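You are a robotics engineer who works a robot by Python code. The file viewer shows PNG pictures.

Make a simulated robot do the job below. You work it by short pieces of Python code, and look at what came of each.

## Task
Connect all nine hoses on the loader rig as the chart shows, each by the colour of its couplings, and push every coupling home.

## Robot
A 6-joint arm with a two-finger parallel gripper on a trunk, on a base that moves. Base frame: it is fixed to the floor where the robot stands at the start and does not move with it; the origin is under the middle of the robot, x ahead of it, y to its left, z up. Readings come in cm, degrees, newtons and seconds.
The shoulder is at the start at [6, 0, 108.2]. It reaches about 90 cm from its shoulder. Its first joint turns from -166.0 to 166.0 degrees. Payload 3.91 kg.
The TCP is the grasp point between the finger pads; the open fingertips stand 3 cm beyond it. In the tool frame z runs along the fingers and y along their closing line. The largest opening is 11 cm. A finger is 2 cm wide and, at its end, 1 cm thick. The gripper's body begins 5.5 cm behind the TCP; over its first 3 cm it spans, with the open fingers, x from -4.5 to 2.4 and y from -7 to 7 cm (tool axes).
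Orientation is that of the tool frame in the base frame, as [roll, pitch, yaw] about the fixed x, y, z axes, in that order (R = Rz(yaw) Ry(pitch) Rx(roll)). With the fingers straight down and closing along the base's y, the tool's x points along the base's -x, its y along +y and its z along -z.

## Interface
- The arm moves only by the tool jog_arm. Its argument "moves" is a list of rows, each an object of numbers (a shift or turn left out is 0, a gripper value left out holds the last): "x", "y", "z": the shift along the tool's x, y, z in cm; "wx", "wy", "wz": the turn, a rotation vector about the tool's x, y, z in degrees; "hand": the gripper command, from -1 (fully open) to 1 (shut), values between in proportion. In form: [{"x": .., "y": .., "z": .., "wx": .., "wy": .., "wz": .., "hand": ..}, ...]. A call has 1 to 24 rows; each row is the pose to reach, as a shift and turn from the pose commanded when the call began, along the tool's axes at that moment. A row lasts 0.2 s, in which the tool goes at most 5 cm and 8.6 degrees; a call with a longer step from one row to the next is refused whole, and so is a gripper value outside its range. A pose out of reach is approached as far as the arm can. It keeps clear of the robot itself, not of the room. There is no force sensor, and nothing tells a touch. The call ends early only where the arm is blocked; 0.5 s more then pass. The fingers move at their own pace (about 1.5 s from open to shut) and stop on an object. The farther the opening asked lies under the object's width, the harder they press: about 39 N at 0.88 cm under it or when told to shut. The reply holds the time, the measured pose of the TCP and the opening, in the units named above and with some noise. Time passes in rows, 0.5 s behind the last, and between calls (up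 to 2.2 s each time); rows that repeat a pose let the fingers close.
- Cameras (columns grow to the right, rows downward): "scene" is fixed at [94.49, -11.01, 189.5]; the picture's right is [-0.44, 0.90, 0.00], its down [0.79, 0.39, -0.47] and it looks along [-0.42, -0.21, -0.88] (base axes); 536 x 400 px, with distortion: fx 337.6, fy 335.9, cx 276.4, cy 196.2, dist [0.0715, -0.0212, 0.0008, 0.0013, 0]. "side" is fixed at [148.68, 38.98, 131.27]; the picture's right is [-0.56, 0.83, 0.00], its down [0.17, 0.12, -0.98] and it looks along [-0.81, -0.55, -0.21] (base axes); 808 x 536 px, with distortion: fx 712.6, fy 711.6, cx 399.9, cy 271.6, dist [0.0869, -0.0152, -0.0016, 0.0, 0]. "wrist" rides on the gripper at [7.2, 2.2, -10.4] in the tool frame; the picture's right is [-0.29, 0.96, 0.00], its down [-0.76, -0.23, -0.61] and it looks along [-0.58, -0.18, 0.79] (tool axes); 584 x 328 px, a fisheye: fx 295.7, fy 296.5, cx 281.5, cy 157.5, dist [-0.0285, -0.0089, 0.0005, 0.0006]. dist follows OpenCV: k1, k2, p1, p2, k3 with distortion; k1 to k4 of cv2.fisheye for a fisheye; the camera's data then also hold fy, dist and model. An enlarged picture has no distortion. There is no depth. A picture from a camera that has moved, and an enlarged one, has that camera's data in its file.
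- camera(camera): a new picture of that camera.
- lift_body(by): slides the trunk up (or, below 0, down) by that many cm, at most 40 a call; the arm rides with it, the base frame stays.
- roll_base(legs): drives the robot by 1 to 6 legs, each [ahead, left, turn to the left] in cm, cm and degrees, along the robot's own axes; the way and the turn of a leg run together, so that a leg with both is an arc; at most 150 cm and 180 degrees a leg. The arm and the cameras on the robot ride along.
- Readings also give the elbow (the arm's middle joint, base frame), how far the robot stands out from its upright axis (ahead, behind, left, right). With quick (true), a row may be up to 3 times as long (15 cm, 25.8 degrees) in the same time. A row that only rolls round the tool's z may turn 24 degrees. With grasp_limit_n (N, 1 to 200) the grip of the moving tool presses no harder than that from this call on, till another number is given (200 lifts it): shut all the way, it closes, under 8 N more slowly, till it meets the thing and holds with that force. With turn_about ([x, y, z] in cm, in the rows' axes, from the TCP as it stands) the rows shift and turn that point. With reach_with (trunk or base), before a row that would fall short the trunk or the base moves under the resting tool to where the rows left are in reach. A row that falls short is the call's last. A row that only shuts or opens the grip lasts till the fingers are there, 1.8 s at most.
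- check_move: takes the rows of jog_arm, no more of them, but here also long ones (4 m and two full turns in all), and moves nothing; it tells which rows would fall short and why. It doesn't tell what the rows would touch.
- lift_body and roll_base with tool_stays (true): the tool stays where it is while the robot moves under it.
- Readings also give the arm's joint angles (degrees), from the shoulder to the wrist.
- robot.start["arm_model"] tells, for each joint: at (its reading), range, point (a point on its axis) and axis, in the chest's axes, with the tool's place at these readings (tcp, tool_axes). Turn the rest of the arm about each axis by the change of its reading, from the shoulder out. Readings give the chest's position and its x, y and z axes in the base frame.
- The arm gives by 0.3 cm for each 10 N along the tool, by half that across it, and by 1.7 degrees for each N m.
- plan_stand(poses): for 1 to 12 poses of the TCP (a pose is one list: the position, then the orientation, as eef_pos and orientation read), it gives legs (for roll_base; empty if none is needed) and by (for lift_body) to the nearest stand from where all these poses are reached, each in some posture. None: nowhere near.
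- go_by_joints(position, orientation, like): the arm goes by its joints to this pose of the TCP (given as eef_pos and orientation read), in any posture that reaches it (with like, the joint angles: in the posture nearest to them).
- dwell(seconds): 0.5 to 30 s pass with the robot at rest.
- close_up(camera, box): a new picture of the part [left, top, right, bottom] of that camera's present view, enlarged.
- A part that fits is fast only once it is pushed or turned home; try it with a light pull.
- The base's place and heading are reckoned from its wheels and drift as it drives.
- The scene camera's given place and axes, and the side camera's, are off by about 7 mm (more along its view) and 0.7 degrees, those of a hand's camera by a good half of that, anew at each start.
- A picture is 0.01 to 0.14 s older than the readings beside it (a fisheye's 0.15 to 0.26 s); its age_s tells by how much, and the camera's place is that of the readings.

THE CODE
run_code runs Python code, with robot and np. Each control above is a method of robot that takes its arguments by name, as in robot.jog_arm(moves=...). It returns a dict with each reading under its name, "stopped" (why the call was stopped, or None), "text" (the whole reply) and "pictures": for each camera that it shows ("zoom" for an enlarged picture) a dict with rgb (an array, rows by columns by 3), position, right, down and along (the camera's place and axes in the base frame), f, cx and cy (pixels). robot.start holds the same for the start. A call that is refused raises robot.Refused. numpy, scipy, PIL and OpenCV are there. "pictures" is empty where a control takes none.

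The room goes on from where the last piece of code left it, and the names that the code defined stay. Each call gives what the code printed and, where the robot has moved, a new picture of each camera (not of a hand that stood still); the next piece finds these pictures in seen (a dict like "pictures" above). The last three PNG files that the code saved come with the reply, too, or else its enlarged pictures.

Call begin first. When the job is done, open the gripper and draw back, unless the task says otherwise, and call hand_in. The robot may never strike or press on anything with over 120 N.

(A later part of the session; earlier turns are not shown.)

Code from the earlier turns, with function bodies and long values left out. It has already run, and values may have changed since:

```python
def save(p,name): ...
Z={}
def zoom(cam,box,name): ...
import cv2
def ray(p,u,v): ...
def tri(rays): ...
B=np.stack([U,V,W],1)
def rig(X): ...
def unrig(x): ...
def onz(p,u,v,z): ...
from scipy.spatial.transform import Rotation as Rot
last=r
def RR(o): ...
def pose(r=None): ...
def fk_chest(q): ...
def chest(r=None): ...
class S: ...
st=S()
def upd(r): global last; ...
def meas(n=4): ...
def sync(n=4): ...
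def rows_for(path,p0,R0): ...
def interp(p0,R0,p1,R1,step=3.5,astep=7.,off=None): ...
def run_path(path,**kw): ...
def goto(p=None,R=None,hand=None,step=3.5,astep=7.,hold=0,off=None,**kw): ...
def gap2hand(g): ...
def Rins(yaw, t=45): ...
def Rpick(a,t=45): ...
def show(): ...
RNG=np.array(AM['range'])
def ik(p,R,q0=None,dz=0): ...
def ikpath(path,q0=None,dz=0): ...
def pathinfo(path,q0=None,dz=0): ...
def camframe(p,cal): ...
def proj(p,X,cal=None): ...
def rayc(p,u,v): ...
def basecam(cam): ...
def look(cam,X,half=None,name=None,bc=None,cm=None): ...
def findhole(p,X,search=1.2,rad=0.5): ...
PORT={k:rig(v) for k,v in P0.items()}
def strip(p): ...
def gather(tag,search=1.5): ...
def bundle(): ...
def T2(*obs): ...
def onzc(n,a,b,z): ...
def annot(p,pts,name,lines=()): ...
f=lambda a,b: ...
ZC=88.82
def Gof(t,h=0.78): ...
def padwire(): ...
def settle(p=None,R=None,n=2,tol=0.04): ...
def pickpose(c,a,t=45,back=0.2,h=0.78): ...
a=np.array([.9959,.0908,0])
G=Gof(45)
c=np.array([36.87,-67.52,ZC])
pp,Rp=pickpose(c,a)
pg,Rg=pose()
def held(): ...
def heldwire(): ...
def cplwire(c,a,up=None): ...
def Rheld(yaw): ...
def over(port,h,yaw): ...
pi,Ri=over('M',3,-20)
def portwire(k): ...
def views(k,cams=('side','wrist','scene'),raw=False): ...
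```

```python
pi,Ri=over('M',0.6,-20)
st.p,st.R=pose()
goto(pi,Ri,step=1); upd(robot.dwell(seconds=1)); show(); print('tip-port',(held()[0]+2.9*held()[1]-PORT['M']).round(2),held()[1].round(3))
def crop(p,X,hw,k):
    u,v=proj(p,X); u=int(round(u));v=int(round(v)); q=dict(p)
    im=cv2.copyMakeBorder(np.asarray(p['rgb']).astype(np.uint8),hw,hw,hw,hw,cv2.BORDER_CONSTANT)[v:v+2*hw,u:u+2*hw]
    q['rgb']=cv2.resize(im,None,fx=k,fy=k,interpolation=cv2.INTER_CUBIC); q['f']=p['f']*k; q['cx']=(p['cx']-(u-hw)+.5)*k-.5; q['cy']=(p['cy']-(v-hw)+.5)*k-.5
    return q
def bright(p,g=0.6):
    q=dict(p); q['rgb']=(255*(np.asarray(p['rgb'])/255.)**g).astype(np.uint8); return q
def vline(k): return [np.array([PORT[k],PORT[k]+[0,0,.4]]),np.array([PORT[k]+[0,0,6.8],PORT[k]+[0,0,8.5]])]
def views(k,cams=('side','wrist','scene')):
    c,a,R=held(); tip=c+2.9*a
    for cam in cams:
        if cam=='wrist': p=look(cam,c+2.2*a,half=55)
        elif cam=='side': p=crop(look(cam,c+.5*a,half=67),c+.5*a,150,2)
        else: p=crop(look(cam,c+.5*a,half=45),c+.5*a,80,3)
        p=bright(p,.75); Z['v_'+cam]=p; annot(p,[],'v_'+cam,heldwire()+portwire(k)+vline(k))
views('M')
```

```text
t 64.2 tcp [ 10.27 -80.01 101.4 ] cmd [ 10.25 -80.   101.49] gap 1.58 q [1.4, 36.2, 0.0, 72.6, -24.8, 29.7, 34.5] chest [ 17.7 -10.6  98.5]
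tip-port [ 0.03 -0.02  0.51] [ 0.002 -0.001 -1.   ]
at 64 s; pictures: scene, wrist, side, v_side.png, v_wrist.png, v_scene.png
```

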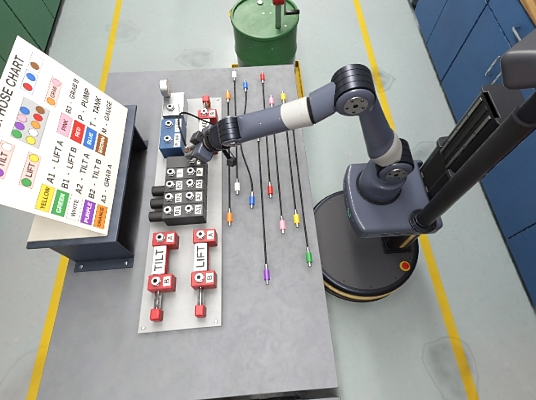

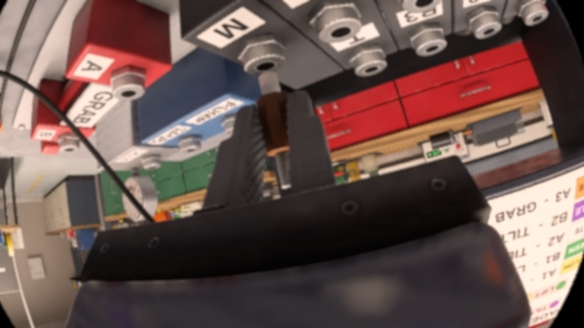

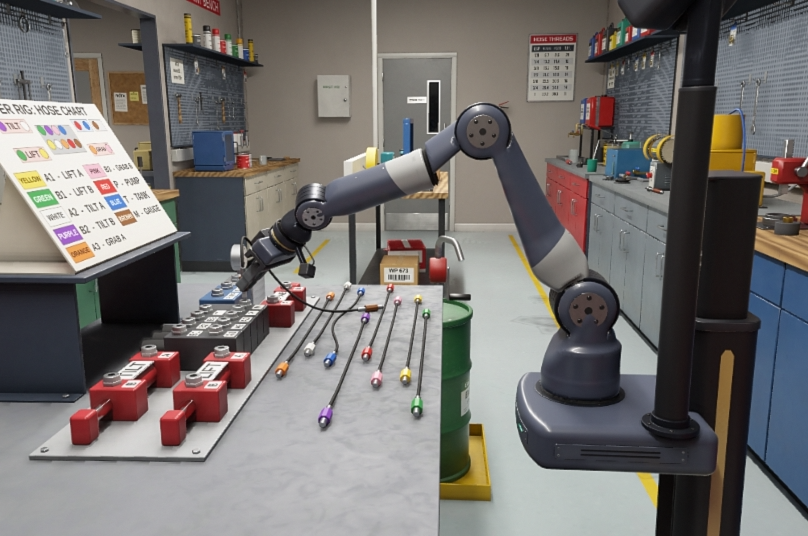

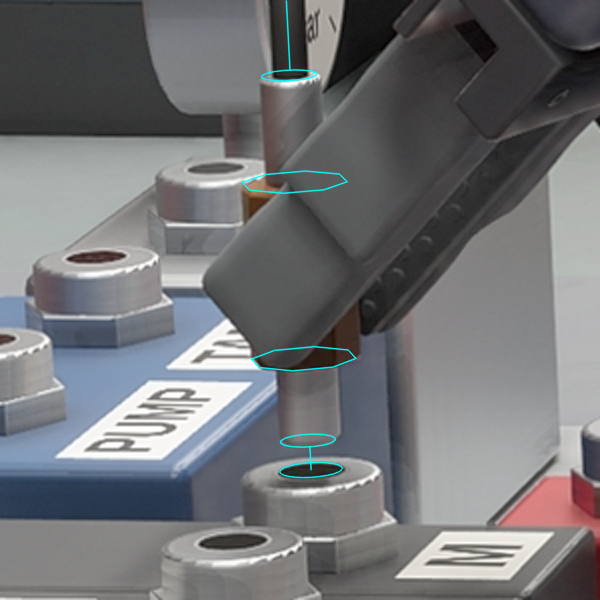

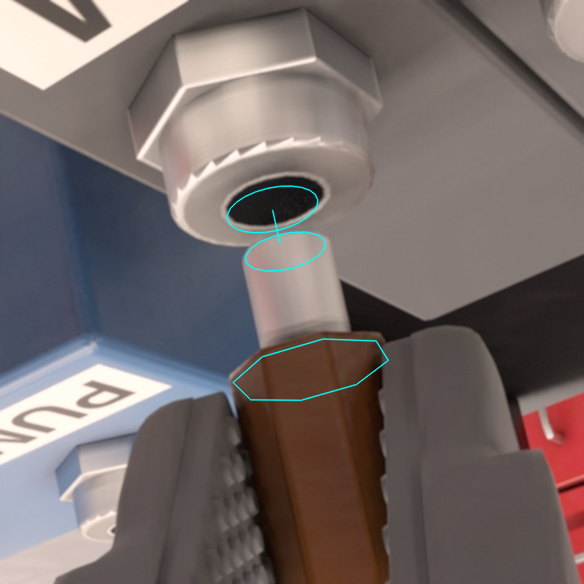

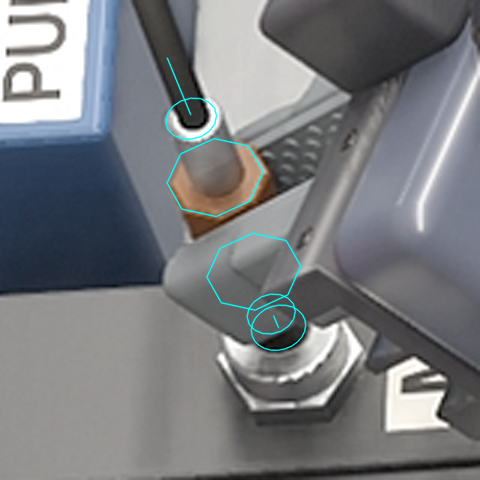

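```python
def tipoff(k):
    c,a,R=held(); return c+2.9*a-PORT[k]
def step_down(k,dz):
    goto(st.p+[0,0,-dz],step=.5); upd(robot.dwell(seconds=.5)); p,R=pose()
    print('tip',tipoff(k).round(2),'lag',(p-st.p).round(2),'rot',Rot.from_matrix(R@st.R.T).as_rotvec(degrees=True).round(1),'gap',last['finger_gap'])
for dz in (.5,.4,.3,.3,.3,.2): step_down('M',dz)
views('M',('side','wrist'))
```

```text
tip [-0.03 -0.05 -0.06] lag [-0.04 -0.05 -0.16] rot [-0.  -0.1 -0.1] gap 1.58
tip [-0.06 -0.13 -0.27] lag [-0.05 -0.11  0.02] rot [-0.3 -0.  -0.2] gap 1.58
tip [-0.   -0.16 -0.49] lag [-0.02 -0.12  0.09] rot [-0.6 -0.2  0. ] gap 1.58
tip [-0.11 -0.09 -0.57] lag [-0.09 -0.06  0.31] rot [-0.4  0.1 -0.1] gap 1.58
tip [-0.02 -0.08 -0.77] lag [-0.   -0.06  0.41] rot [-0.4  0.2 -0.2] gap 1.58
tip [ 0.02 -0.05 -0.88] lag [ 0.04 -0.01  0.5 ] rot [-0.6  0.2 -0.1] gap 1.58
at 70 s; pictures: scene, wrist, side, v_side.png, v_wrist.png
```

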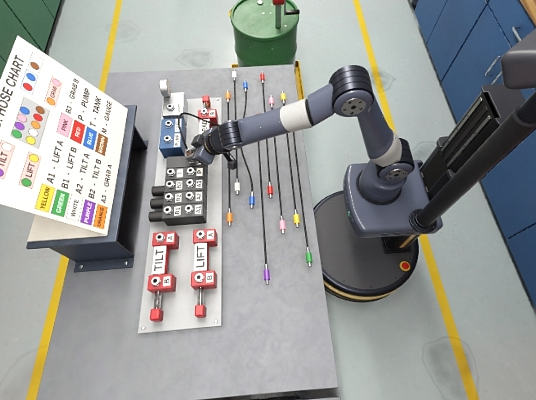

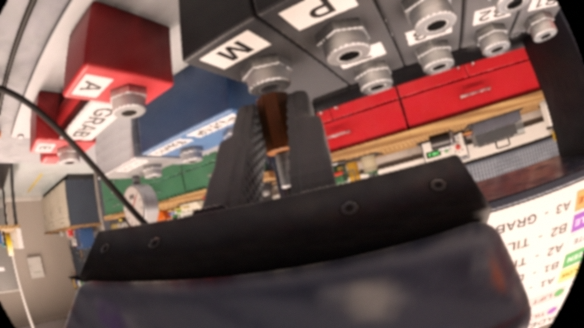

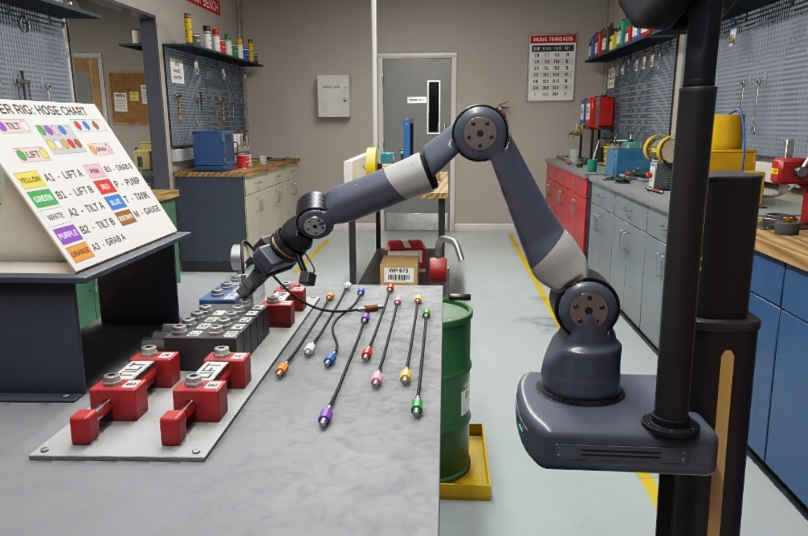

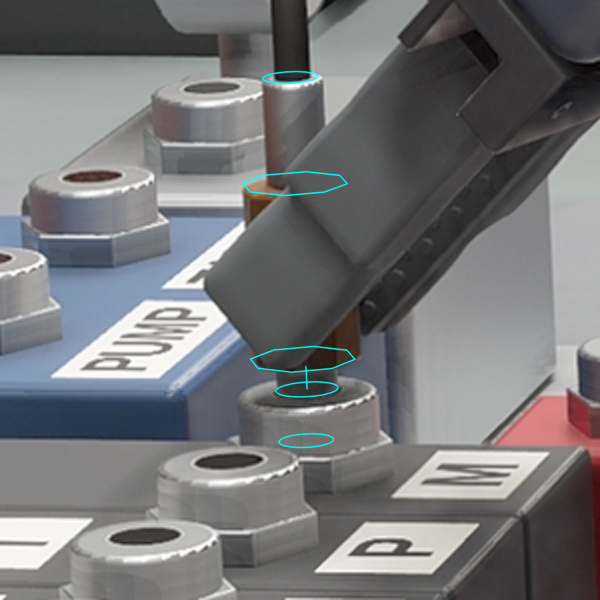

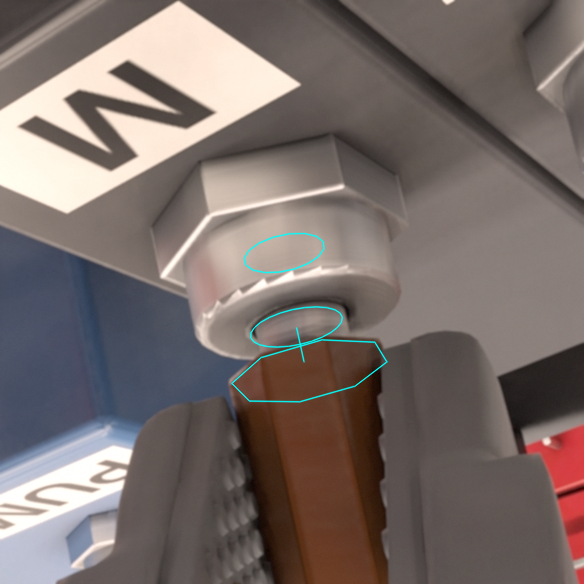

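```python
for dz in (.25,.25,.25,.25): step_down('M',dz)
views('M',('side','wrist'))
```

```text
tip [-0.06 -0.04 -1.04] lag [-0.04  0.03  0.58] rot [-0.9  0.2  0. ] gap 1.58
tip [-0.09 -0.11 -1.26] lag [-0.08 -0.06  0.62] rot [-0.6  0.  -0.1] gap 1.58
tip [ 0.14 -0.16 -1.44] lag [ 0.15 -0.08  0.67] rot [-1.   0.1 -0. ] gap 1.58
tip [ 0.14 -0.16 -1.44] lag [ 0.16 -0.08  0.92] rot [-1.   0.2  0. ] gap 1.58
at 74 s; pictures: scene, wrist, side, v_side.png, v_wrist.png
```

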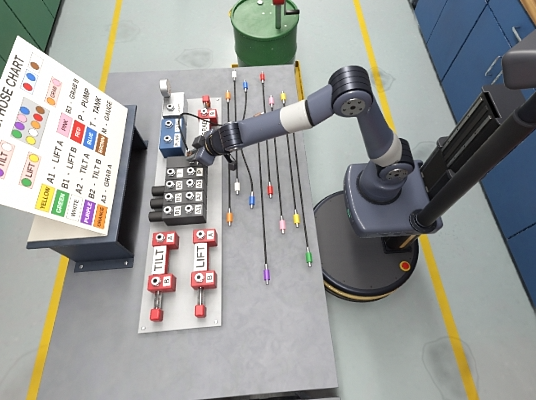

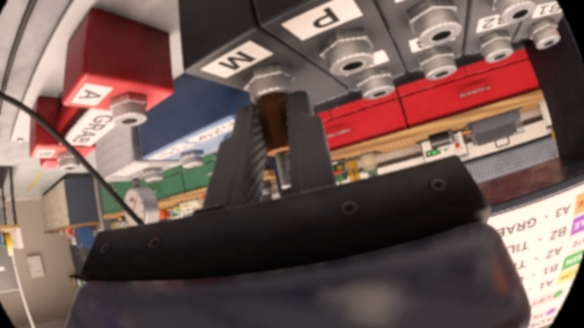

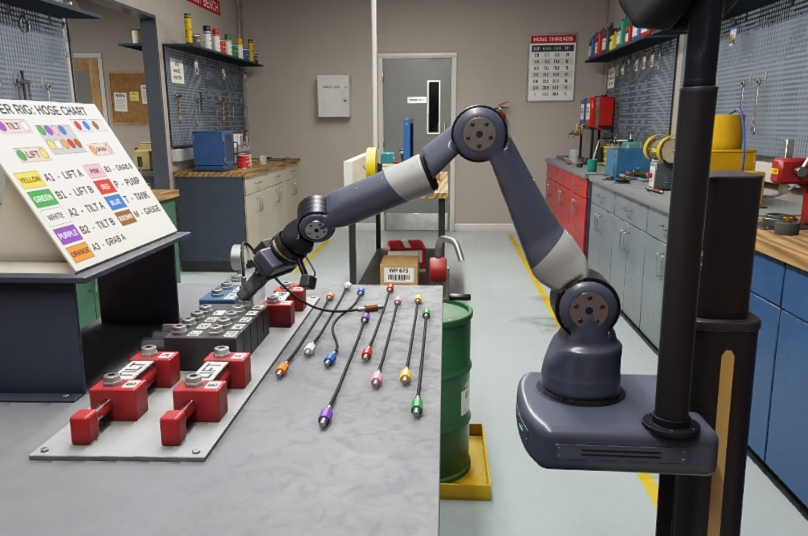

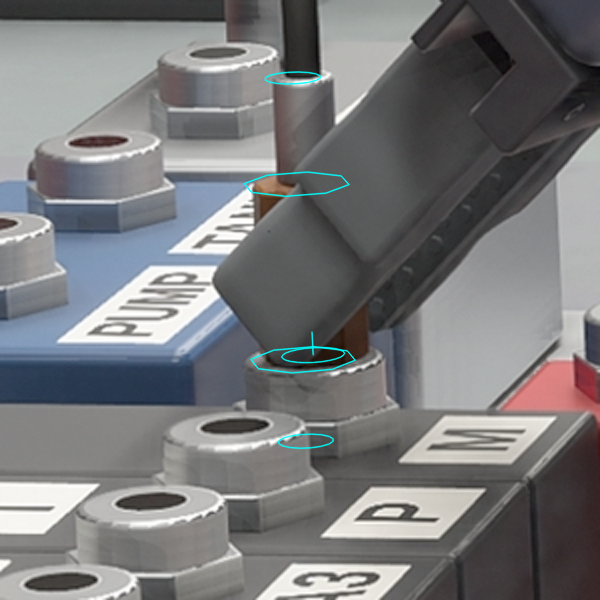

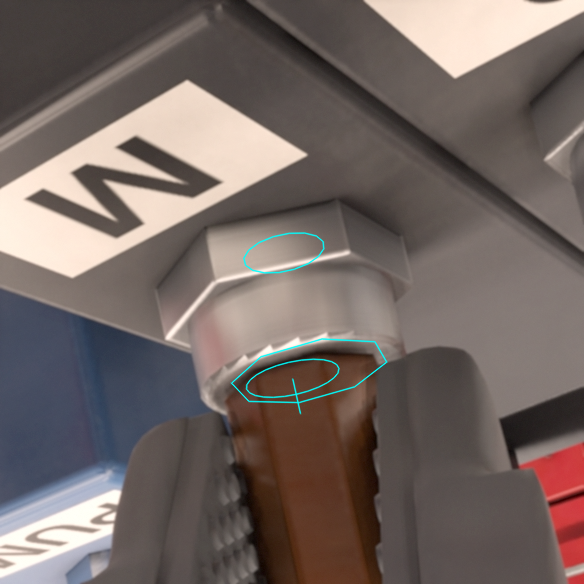

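```python
for dz in (-.5,-.42,-.15,-.15): step_down('M',dz)
views('M',('side','wrist'))
```

```text
tip [ 0.15 -0.16 -1.44] lag [ 0.15 -0.09  0.43] rot [-0.8  0.1  0.1] gap 1.58
tip [ 0.14 -0.14 -1.45] lag [ 0.15 -0.12  0.02] rot [-0.3  0.  -0.1] gap 1.58
tip [ 0.14 -0.15 -1.44] lag [ 0.14 -0.13 -0.12] rot [-0.2  0.  -0.1] gap 1.58
tip [ 0.13 -0.14 -1.44] lag [ 0.14 -0.14 -0.26] rot [ 0.  -0.  -0.1] gap 1.58
at 78 s; pictures: scene, wrist, side, v_side.png, v_wrist.png
```

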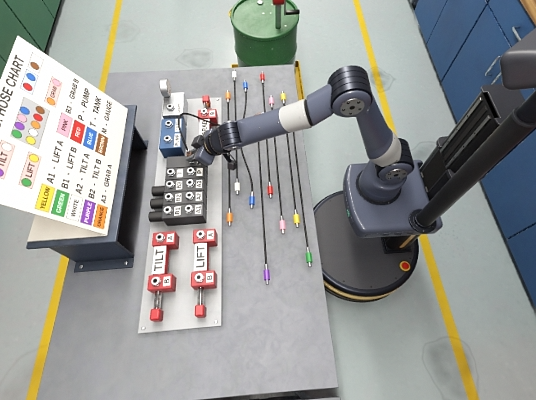

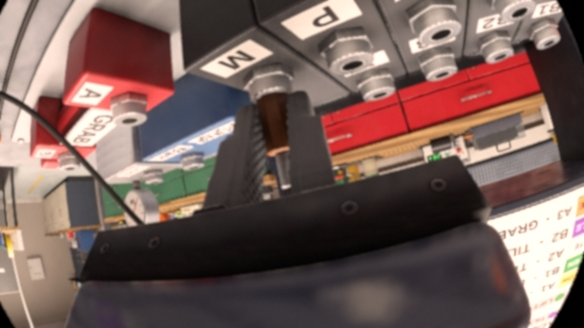

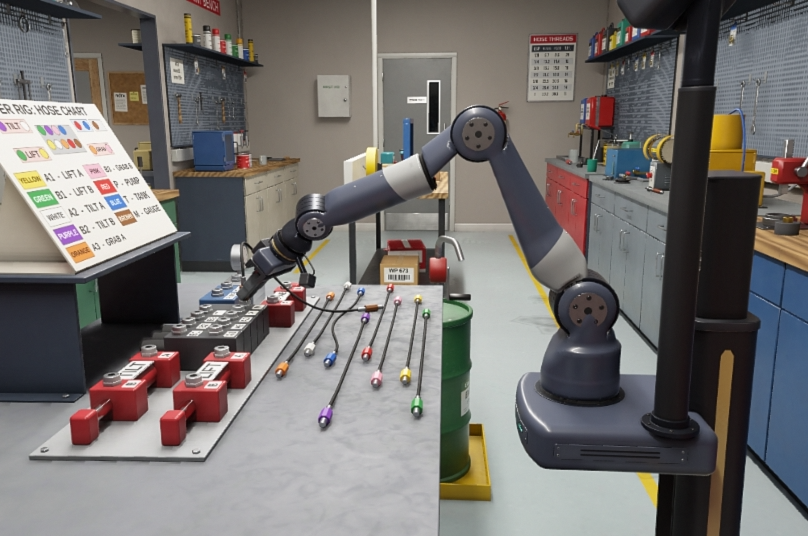

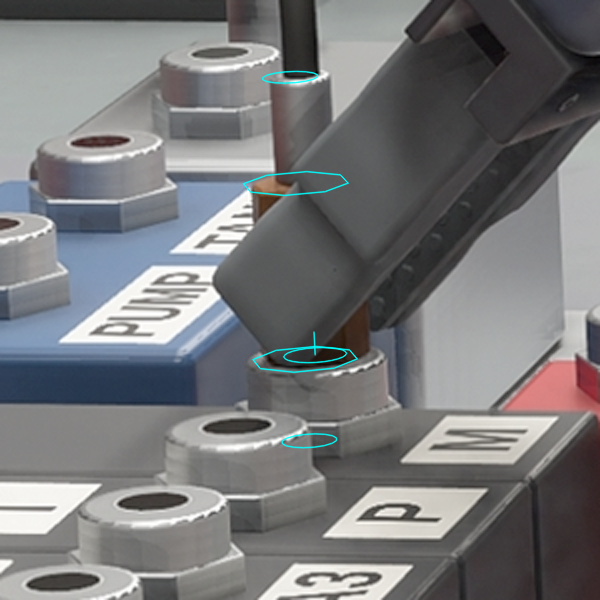

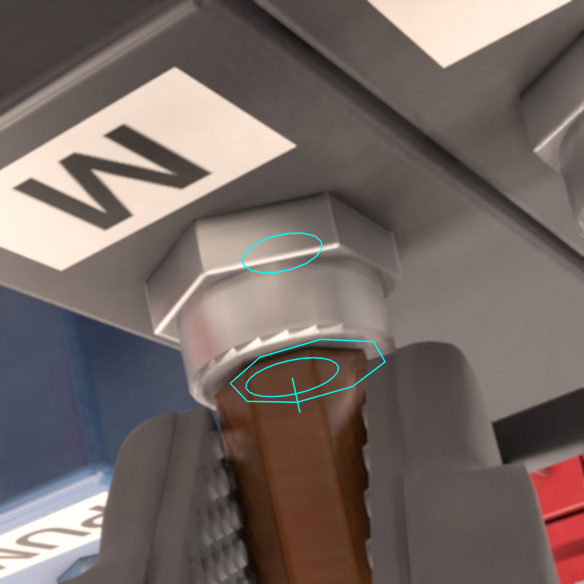

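```python
def release(gap=3.2,back=7):
    goto(hand=gap2hand(gap),hold=4)
    goto(st.p-st.R[:,2]*back,step=1.5)
goto(st.p+[0,0,-.26]); release(); goto(st.p+[4,4,6]); upd(robot.dwell(seconds=1)); show()
look('scene',[-8,-68,92],half=60,name='s7'); look('side',[-8,-68,96],half=110,name='d7')
```

```text
t 83.6 tcp [ 15.75 -71.39 110.31] cmd [ 15.94 -71.35 110.4 ] gap 3.17 q [-5.8, 18.8, 0.0, 81.7, -26.9, 40.4, 39.0] chest [ 17.7 -10.6  98.4]
at 84 s; pictures: scene, wrist, side, s7.png, d7.png
```

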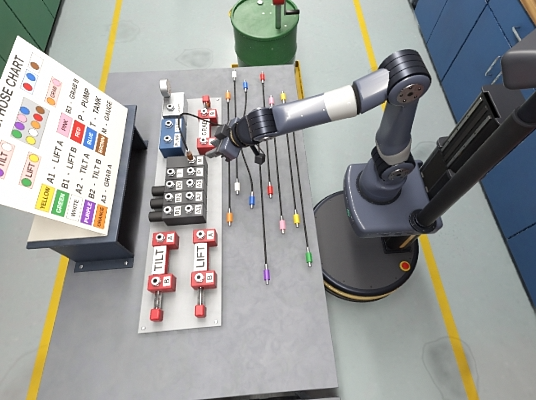

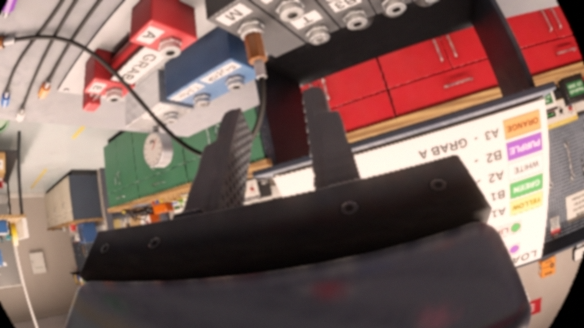

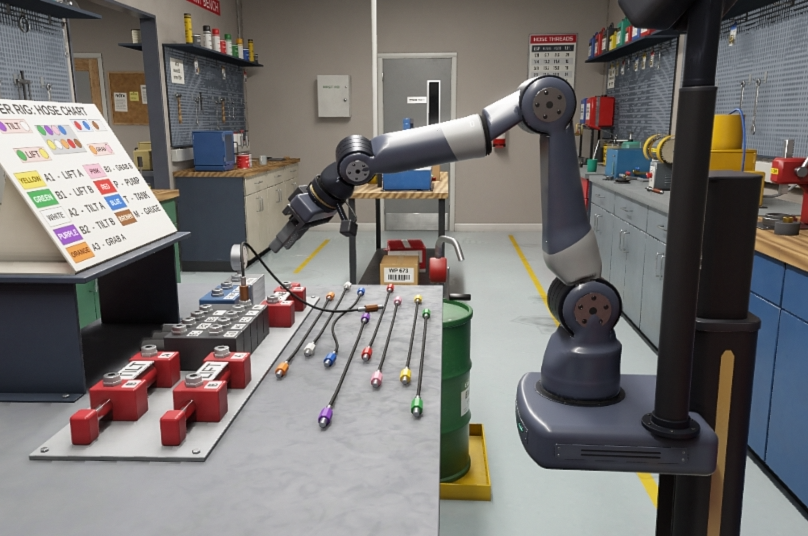

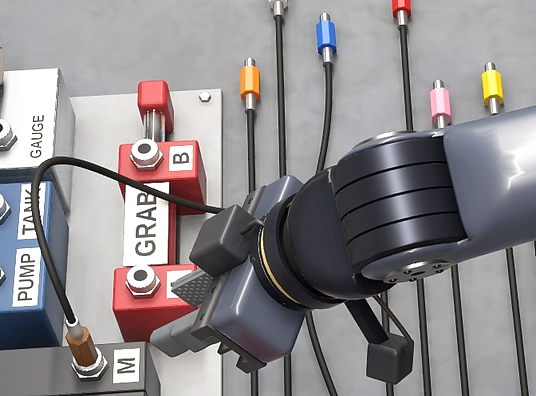

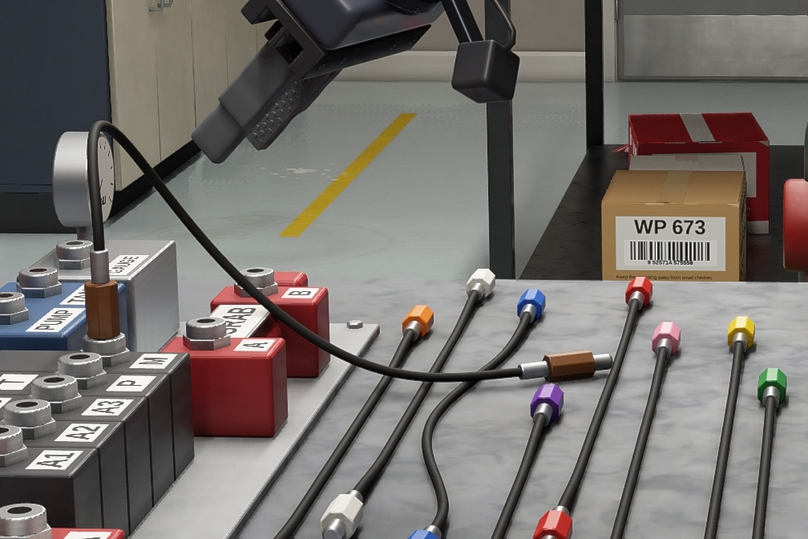

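```python
tgt=(np.array([32,-62,110.]),Rins(0,25))
print(pathinfo(interp(st.p,st.R,*tgt)))
goto(*tgt); upd(robot.dwell(seconds=.5))
X=onzc('d7',568,363,ZC); print(X)
def pair(X,hs=25,hd=50):
    X=np.array(X,float)
    p=look('scene',X,half=45); p=crop(p,X,100,3); Z['s']=p; save(p,'s.png')
    p=look('side',X,half=67); p=crop(p,X,200,1.5); Z['d']=p; save(p,'d.png')
pair(X)
```

```text
{'ok': np.True_, 'minJ6': np.float64(44.2), 'maxdq': np.float64(3.7), 'err': np.float64(0.0), 'qend': array([-23.,  15.,   0.,  80., -10.,  62.,  24.]), 'qmin': array([-23.,  15.,   0.,  80., -23.,  44.,  24.]), 'qmax': array([ -9.,  17.,   0.,  82., -10.,  62.,  35.])}
[-13.34529939 -58.38210957  88.82      ]
at 86 s; pictures: scene, wrist, side, s.png, d.png
```

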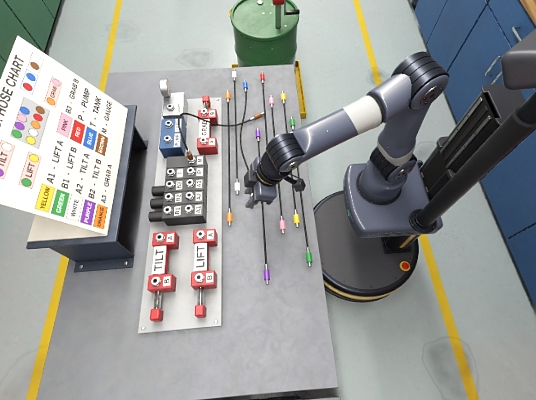

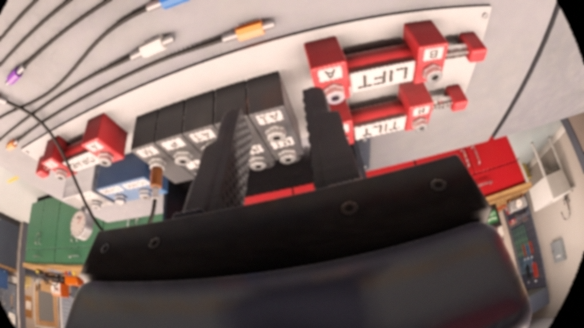

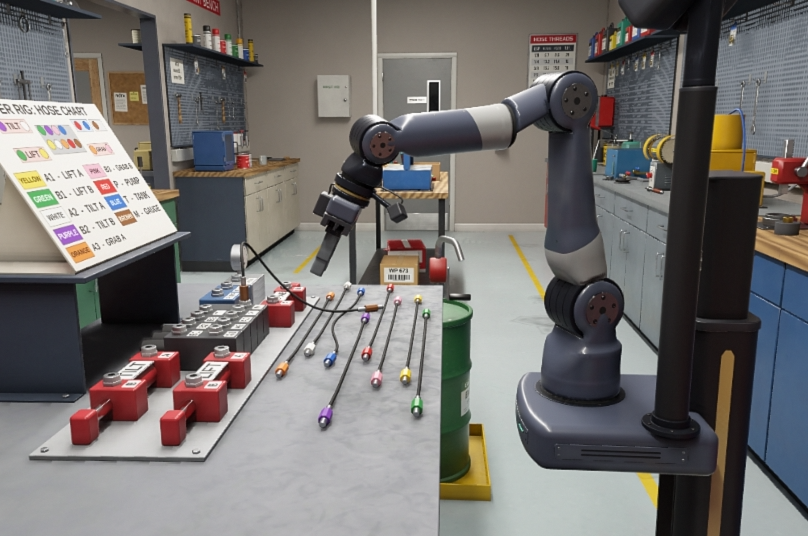

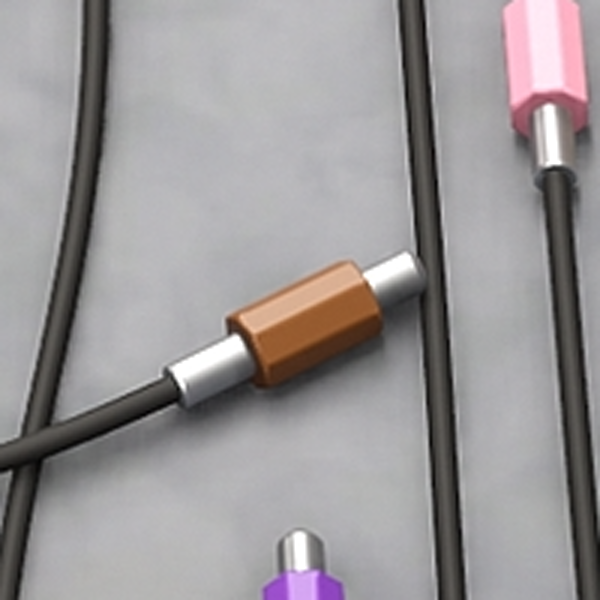

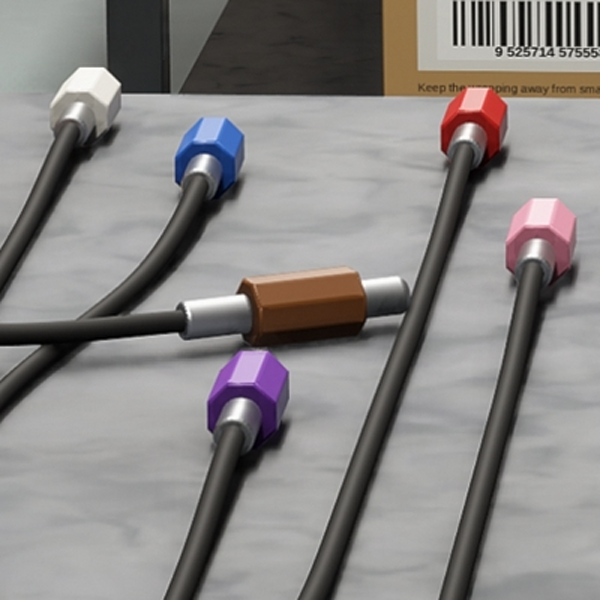

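```python
def fromclicks(tips,fers):
    t,e1=T2(*tips); f,e2=T2(*fers); a=t-f; L=np.linalg.norm(a); a/=L
    c=((t-2.85*a)+(f+3.3*a))/2
    print('c',c.round(2),'a',a.round(3),'L',round(L,2),'err',round(e1,2),round(e2,2),'az',round(np.degrees(np.arctan2(a[1],a[0])),1)); return c,a
c,a=fromclicks([('s',417,272),('d',405,295)],[('s',177,385),('d',184,320)])
def reach(p,R,dz=0,q0s=None):
    out=[]
    for q0 in (q0s or [[0,40,0,70,s5,60,s7] for s5 in(-50,0,50) for s7 in(-120,0,120)]):
        q,e=ik(p,R,q0,dz); q=(q+180)%360-180
        if e<.05 and q[3]>0 and not any(np.abs(q-o).max()<2 for o in out): out.append(q)
    return [(q.round(0).tolist(),bool(((q>=RNG[:,0])&(q<=RNG[:,1])).all())) for q in out]
for t in (45,55):
    pp,Rp=pickpose(c,a,t)
    for dz in (0,10): print(t,dz,reach(pp,Rp,dz))
for yaw in (-60,-30,0,30):
    Ri=Rins(yaw); print(yaw,reach(PORT['GAUGE']+[0,0,1.7]-Ri@G,Ri))
```

```text
c [-12.77 -58.28  88.78] a [-0.433  0.901 -0.003] L 6.05 err 0.06 0.02 az 115.7
45 0 [([21.0, 60.0, 0.0, 49.0, -33.0, 102.0, -46.0], True)]
45 10 [([21.0, 69.0, 0.0, 50.0, -32.0, 94.0, -41.0], True)]
55 0 [([23.0, 55.0, 0.0, 54.0, -26.0, 94.0, -47.0], True)]
55 10 [([23.0, 63.0, 0.0, 57.0, -26.0, 84.0, -42.0], True)]
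-60 [([13.0, 71.0, 0.0, 13.0, -33.0, 66.0, 51.0], True), ([13.0, 71.0, 0.0, 13.0, 146.0, -66.0, -129.0], True)]
-30 [([20.0, 60.0, 0.0, 34.0, -9.0, 42.0, 13.0], True)]
0 [([28.0, 63.0, 0.0, 27.0, 26.0, 51.0, -38.0], True), ([28.0, 63.0, 0.0, 27.0, -154.0, -51.0, 142.0], True)]
30 []
at 86 s; pictures: none, as the robot has not moved
```

```python
a[2]=0; a/=np.linalg.norm(a); c[2]=ZC
pp,Rp=pickpose(c,a)
path=interp(st.p,st.R,pp+[0,0,14],Rp)+interp(pp+[0,0,14],Rp,pp,Rp); print(pathinfo(path))
goto(pp+[0,0,14],Rp,hand=gap2hand(4.0)); upd(robot.dwell(seconds=.5)); print((pose()[0]-st.p).round(2))
goto(pp+[0,0,2.5],Rp,step=2); upd(robot.dwell(seconds=.7)); print((pose()[0]-st.p).round(2)); show()
def checkpick(c,a,cams=('side','wrist')):
    for cam in cams:
        p=look(cam,c,half={'side':67,'wrist':60,'scene':45}[cam])
        if cam=='side': p=crop(p,c,200,1.5)
        if cam=='scene': p=crop(p,c,100,3)
        Z['v_'+cam]=p; annot(p,[],'v_'+cam,padwire()+cplwire(c,a))
checkpick(c,a)
```

```text
{'ok': False, 'minJ6': np.float64(67.2), 'maxdq': np.float64(7.6), 'err': np.float64(0.0), 'qend': array([ 21.,  60.,   0.,  49., -33., 103., -46.]), 'qmin': array([-18.,  15.,   0.,  37., -37.,  67., -57.]), 'qmax': array([ 21.,  60.,   0.,  79.,  -3., 118.,  16.])}
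off by 3.67 6.0
time_s: 89.4
eef_pos: [23.06, -55.89, 105.17]
orientation: [-178.1, -39.5, 143.0]
finger_gap: 3.98
joint angles: [18.9, 48.0, 0.0, 43.8, -30.2, 114.6, -50.0]
elbow: [27.84, -30.04, 125.17]
out of reach, approached as far as the arm can: row 13 (row 13: joint 5 at its end (1 is at the shoulder); short by 3.4 cm and 6.0 degrees)
joints allow a turn about the tool's z of: [220.0, -120.0]
trunk travel left (down, up): [-42.2, 16.8]
robot x, y, heading: [20.74, 0.07, -60.7]
stands out: [67.7, 29.6, 29.6, 29.6]
chest position: [20.55, -0.1, 98.46]
chest axes: [[0.4846, -0.8748, -0.0009], [0.8748, 0.4846, 0.0], [0.0004, -0.0008, 1.0]]
Traceback (most recent call last):
  File "code28", line 5, in <module>
    goto(pp+[0,0,14],Rp,hand=gap2hand(4.0)); upd(robot.dwell(seconds=.5)); print((pose()[0]-st.p).round(2))
    ~~~~^^^^^^^^^^^^^^^^^^^^^^^^^^^^^^^^^^^
  File "code9", line 47, in goto
    return run_path(path,**kw)
  File "code9", line 40, in run_path
    print('off by',round(e,2),round(ea,1)); print(r['text']); sync(2); raise RuntimeError('move fell short')
                                                                       ^^^^^^^^^^^^^^^^^^^^^^^^^^^^^^^^^^^^^
RuntimeError: move fell short
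at 90 s; pictures: scene, wrist, side
```

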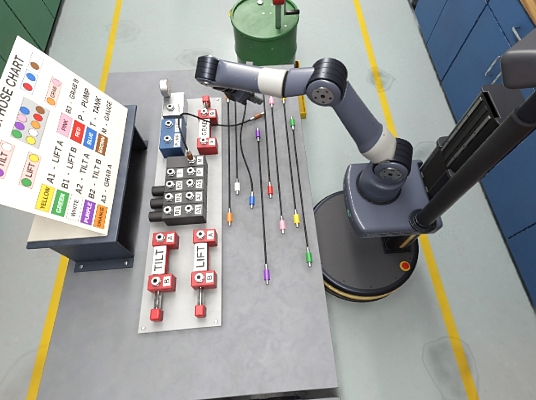

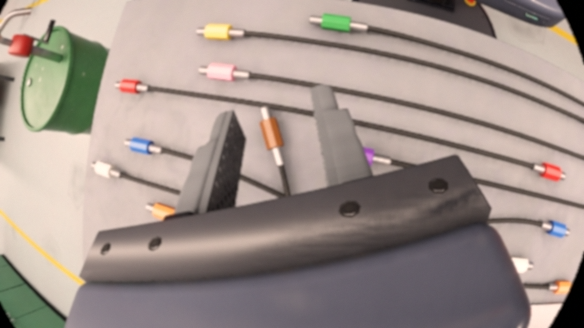

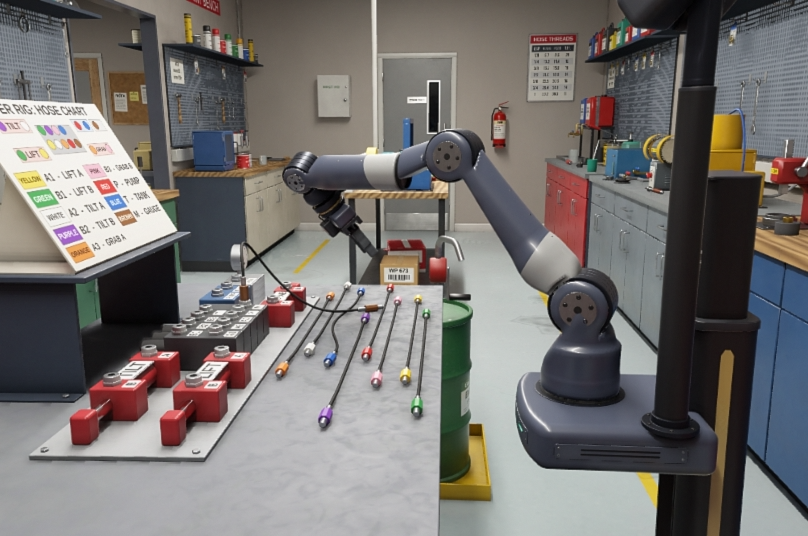

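```python
def goto(p=None,R=None,hand=None,step=3.5,astep=7.,hold=0,off=None,check=True,**kw):
    p=st.p if p is None else np.array(p,float); R=st.R if R is None else R
    h=st.hand if hand is None else hand
    path=[(a,b,h) for a,b in interp(st.p,st.R,p,R,step,astep,off)]
    if check and len(path)>1:
        i=pathinfo(path)
        if not i['ok'] or i['maxdq']>25: print(i); raise RuntimeError('path refused by my check')
    path+= [path[-1]]*hold
    return run_path(path,**kw)
DEV=[]
def rest(t=.6):
    upd(robot.dwell(seconds=t)); p,R=pose(); d=p-st.p; DEV.append(d)
    print('dev',d.round(2),Rot.from_matrix(R@st.R.T).as_rotvec(degrees=True).round(1)); return d
goto(pp+[0,0,7],Rp,step=2); rest()
goto(pp+[0,0,4.5],Rp,step=2); rest()
goto(pp+[0,0,2.5],Rp,step=2); rest(); show()
def checkpick(c,a,cams=('side','wrist')):
    for cam in cams:
        p=look(cam,c,half={'side':67,'wrist':60,'scene':45}[cam])
        if cam=='side': p=crop(p,c,200,1.5)
        if cam=='scene': p=crop(p,c,100,3)
        Z['v_'+cam]=p; annot(p,[],'v_'+cam,padwire()+cplwire(c,a))
checkpick(c,a)
```

```text
dev [-0.2   0.22 -0.18] [ 0.3 -0.2  0.1]
dev [-0.27  0.14 -0.09] [ 0.3 -0.2  0.1]
dev [-0.34  0.07 -0.01] [ 0.3 -0.2  0.1]
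t 95.0 tcp [-12.41 -59.67  93.36] cmd [-12.07 -59.74  93.37] gap 3.98 q [21.4, 58.4, 0.0, 47.6, -33.3, 104.9, -48.4] chest [ 17.7 -10.5  98.5]
at 95 s; pictures: scene, wrist, side, v_side.png, v_wrist.png
```

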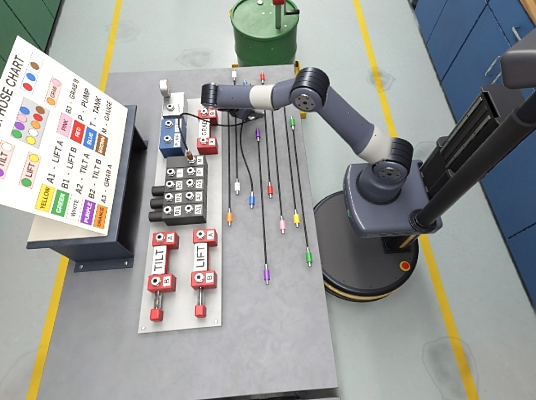

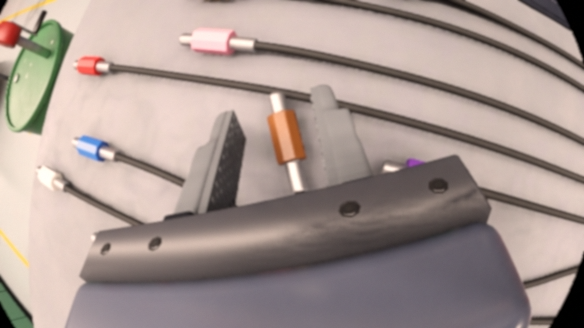

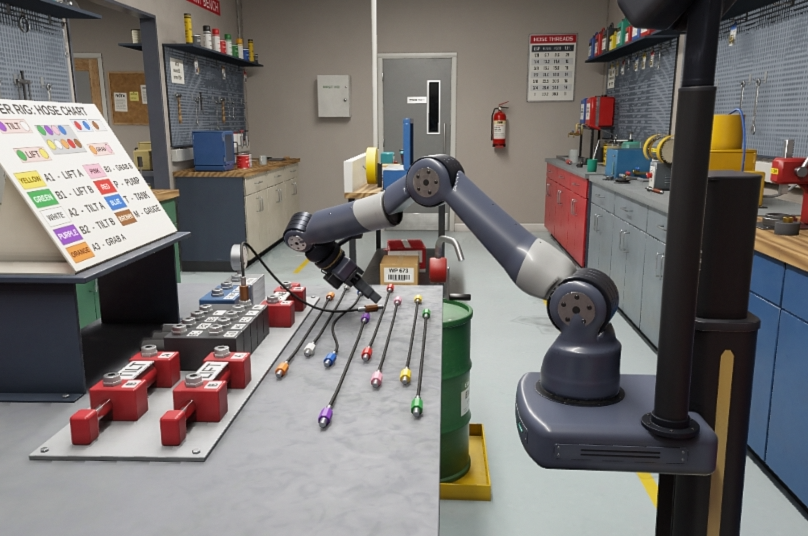

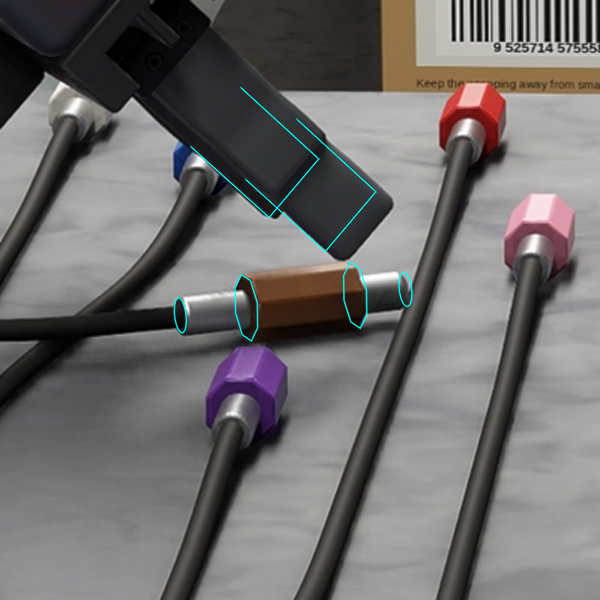

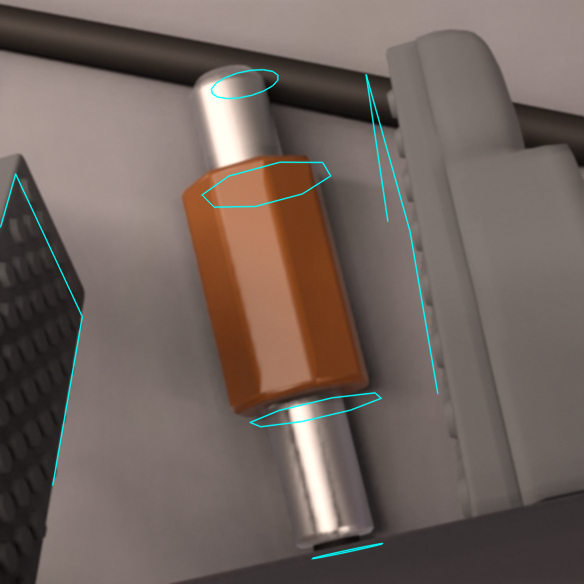

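```python
p0=robot.start['pictures']['wrist']; R0=RR(robot.start['orientation'])
M0=np.stack([p0['right'],p0['down'],p0['along']],1)
print(R0.T@(p0['position']-np.array(robot.start['eef_pos'])), (R0.T@M0).round(4))
MC=R0.T@M0; OC=np.array([7.2,2.2,-10.4])
def campose():
    p=basecam('wrist'); o,M=camframe(p,np.zeros(6)); R=M@np.linalg.inv(MC); u_,_,v_=np.linalg.svd(R); R=u_@v_
    return o-R@OC,R
base=st.p.copy()
for d in ([0,0,0],[0,0,.5],[.5,0,.5],[.5,.5,.5],[0,0,1],[0,0,.5],[0,0,0]):
    goto(base+d); upd(robot.dwell(seconds=.8)); p,R=pose(); pc,Rc=campose()
    cc,Rch=chest(); T=fk_chest(last['joint angles'])
    print((p-st.p).round(2),(pc-st.p).round(2),(cc+Rch@T[:3,3]-st.p).round(2),Rot.from_matrix(Rc@st.R.T).as_rotvec(degrees=True).round(2))
```

```text
[  7.32217833   2.25725565 -10.43723629] [[-2.897e-01 -7.589e-01 -5.833e-01]
 [ 9.571e-01 -2.296e-01 -1.768e-01]
 [ 3.000e-04 -6.094e-01  7.929e-01]]
[-0.34  0.06 -0.01] [-0.32  0.28  0.06] [-0.43  0.26  0.06] [ 0.48 -0.12  0.1 ]
[-0.44  0.18  0.07] [-0.32  0.29  0.06] [-0.44  0.25  0.04] [ 0.43 -0.14  0.16]
[-0.3   0.18 -0.03] [-0.45  0.22  0.12] [-0.42  0.36 -0.01] [ 0.46 -0.16  0.14]
[-0.3   0.22  0.04] [-0.33  0.33  0.16] [-0.44  0.35  0.1 ] [ 0.35 -0.13  0.22]
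[-0.29  0.19 -0.06] [-0.38  0.25  0.17] [-0.39  0.36  0.09] [ 0.41 -0.11  0.1 ]
[-0.25  0.08  0.13] [-0.21  0.21  0.27] [-0.39  0.36  0.11] [ 0.36 -0.07  0.13]
[-0.24  0.14  0.01] [-0.24  0.28  0.19] [-0.38  0.37  0.12] [ 0.39 -0.1   0.12]
at 104 s; pictures: scene, wrist, side
```

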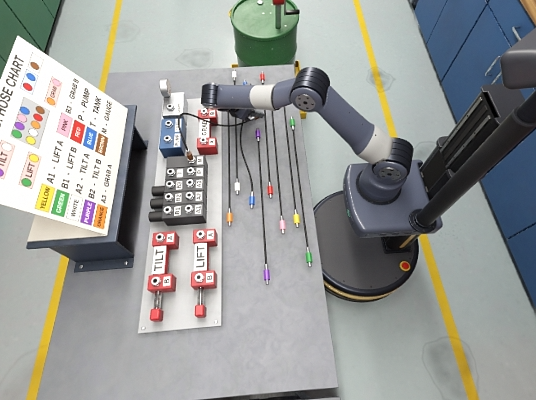

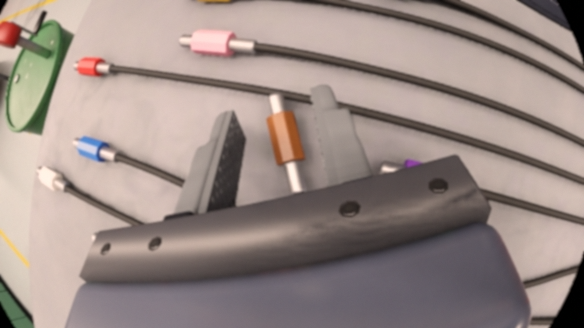

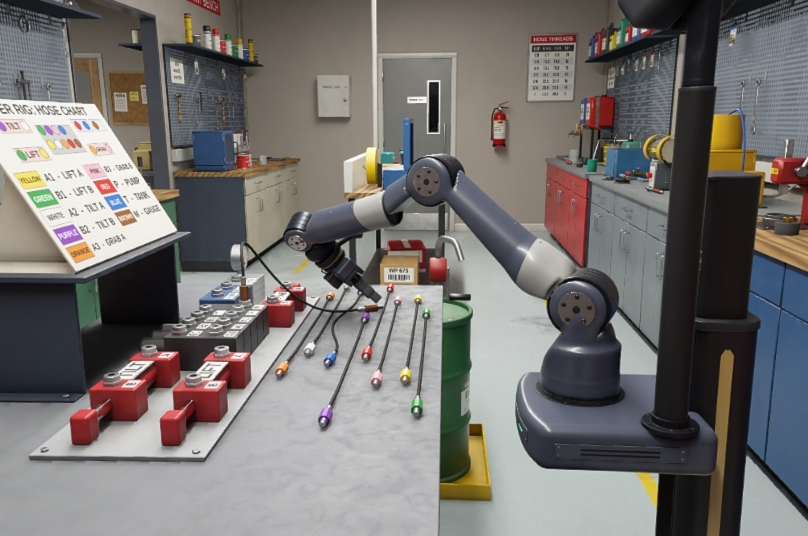

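```python
st.p=st.p+np.array([-.32,.19,.04]); st.R=pose()[1]
OC=np.array([7.25,2.2,-10.4]); LOG=[]
def rest(t=.6,g=.35,q=False):
    upd(robot.dwell(seconds=t)); p,R=pose(); d=p-st.p; w=Rot.from_matrix(R@st.R.T).as_rotvec()
    LOG.append((p,R,last['joint angles'],chest()))
    if not q: print('dev',d.round(2),np.degrees(w).round(1))
    if g:
        st.p=st.p+g*d; st.R=Rot.from_rotvec(.7*w).as_matrix()@st.R
    return d
st.free=True
def cur(): return (st.p,st.R) if st.free else pose()
def held():
    p,R=cur(); return p+R@st.c,R@st.a,R
def padwire():
    p,R=cur(); g=last['finger_gap']/2
    return [[p+R@np.array([x,s*g,z]) for x,z in [(-1,0),(-1,3),(1,3),(1,0)]] for s in(-1,1)]
_look=look
def look(cam,X,half=None,name=None,bc=None,cm=None):
    p=_look(cam,X,half,None,bc,cm)
    if cam=='wrist':
        pp_,R_=cur(); p['position']=unrig(pp_+R_@OC); M=B@R_@MC; p['right'],p['down'],p['along']=M.T
    if name: save(p,name+'.png'); Z[name]=p
    return p
def grab(c,a,t=45,back=.2,h=.78,lift=3):
    pp,Rp=pickpose(c,a,t,back,h)
    goto(pp+[0,0,1],Rp,step=1.5); rest(q=True); goto(pp,Rp,step=.7); rest()
    goto(hand=1.0,hold=5); rest(g=0)
    st.c=st.R.T@(c-st.p); st.c[1]=0; st.a=st.R.T@a; st.a[1]=0; st.a/=np.linalg.norm(st.a)
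    goto(st.p+[0,0,lift],step=1.5); rest(); show(); print('in hand',st.c.round(2),st.a.round(3))
def checkheld(cams=('side','wrist')):
    c=held()[0]
    for cam in cams:
        p=look(cam,c,half={'side':67,'wrist':60,'scene':45}[cam])
        if cam=='side': p=crop(p,c,150,2)
        if cam=='scene': p=crop(p,c,80,3)
        p=bright(p,.75); Z['v_'+cam]=p; annot(p,[],'v_'+cam,padwire()+heldwire())
c=c+np.array([-.08,.05,0])
grab(c,a); checkheld()
```

```text
dev [0.05 0.05 0.07] [-0.2 -0.1  0.2]
dev [0.05 0.04 0.07] [0.1 0.4 0. ]
dev [ 0.13  0.02 -0.02] [0.1 0.4 0. ]
t 110.5 tcp [-12.   -59.64  93.87] cmd [-12.09 -59.66  93.89] gap 1.59 q [21.0, 57.7, 0.0, 47.9, -33.4, 105.1, -47.9] chest [ 17.7 -10.5  98.5]
in hand [-0.32  0.    2.6 ] [0.709 0.    0.705]
at 111 s; pictures: scene, wrist, side, v_side.png, v_wrist.png
```

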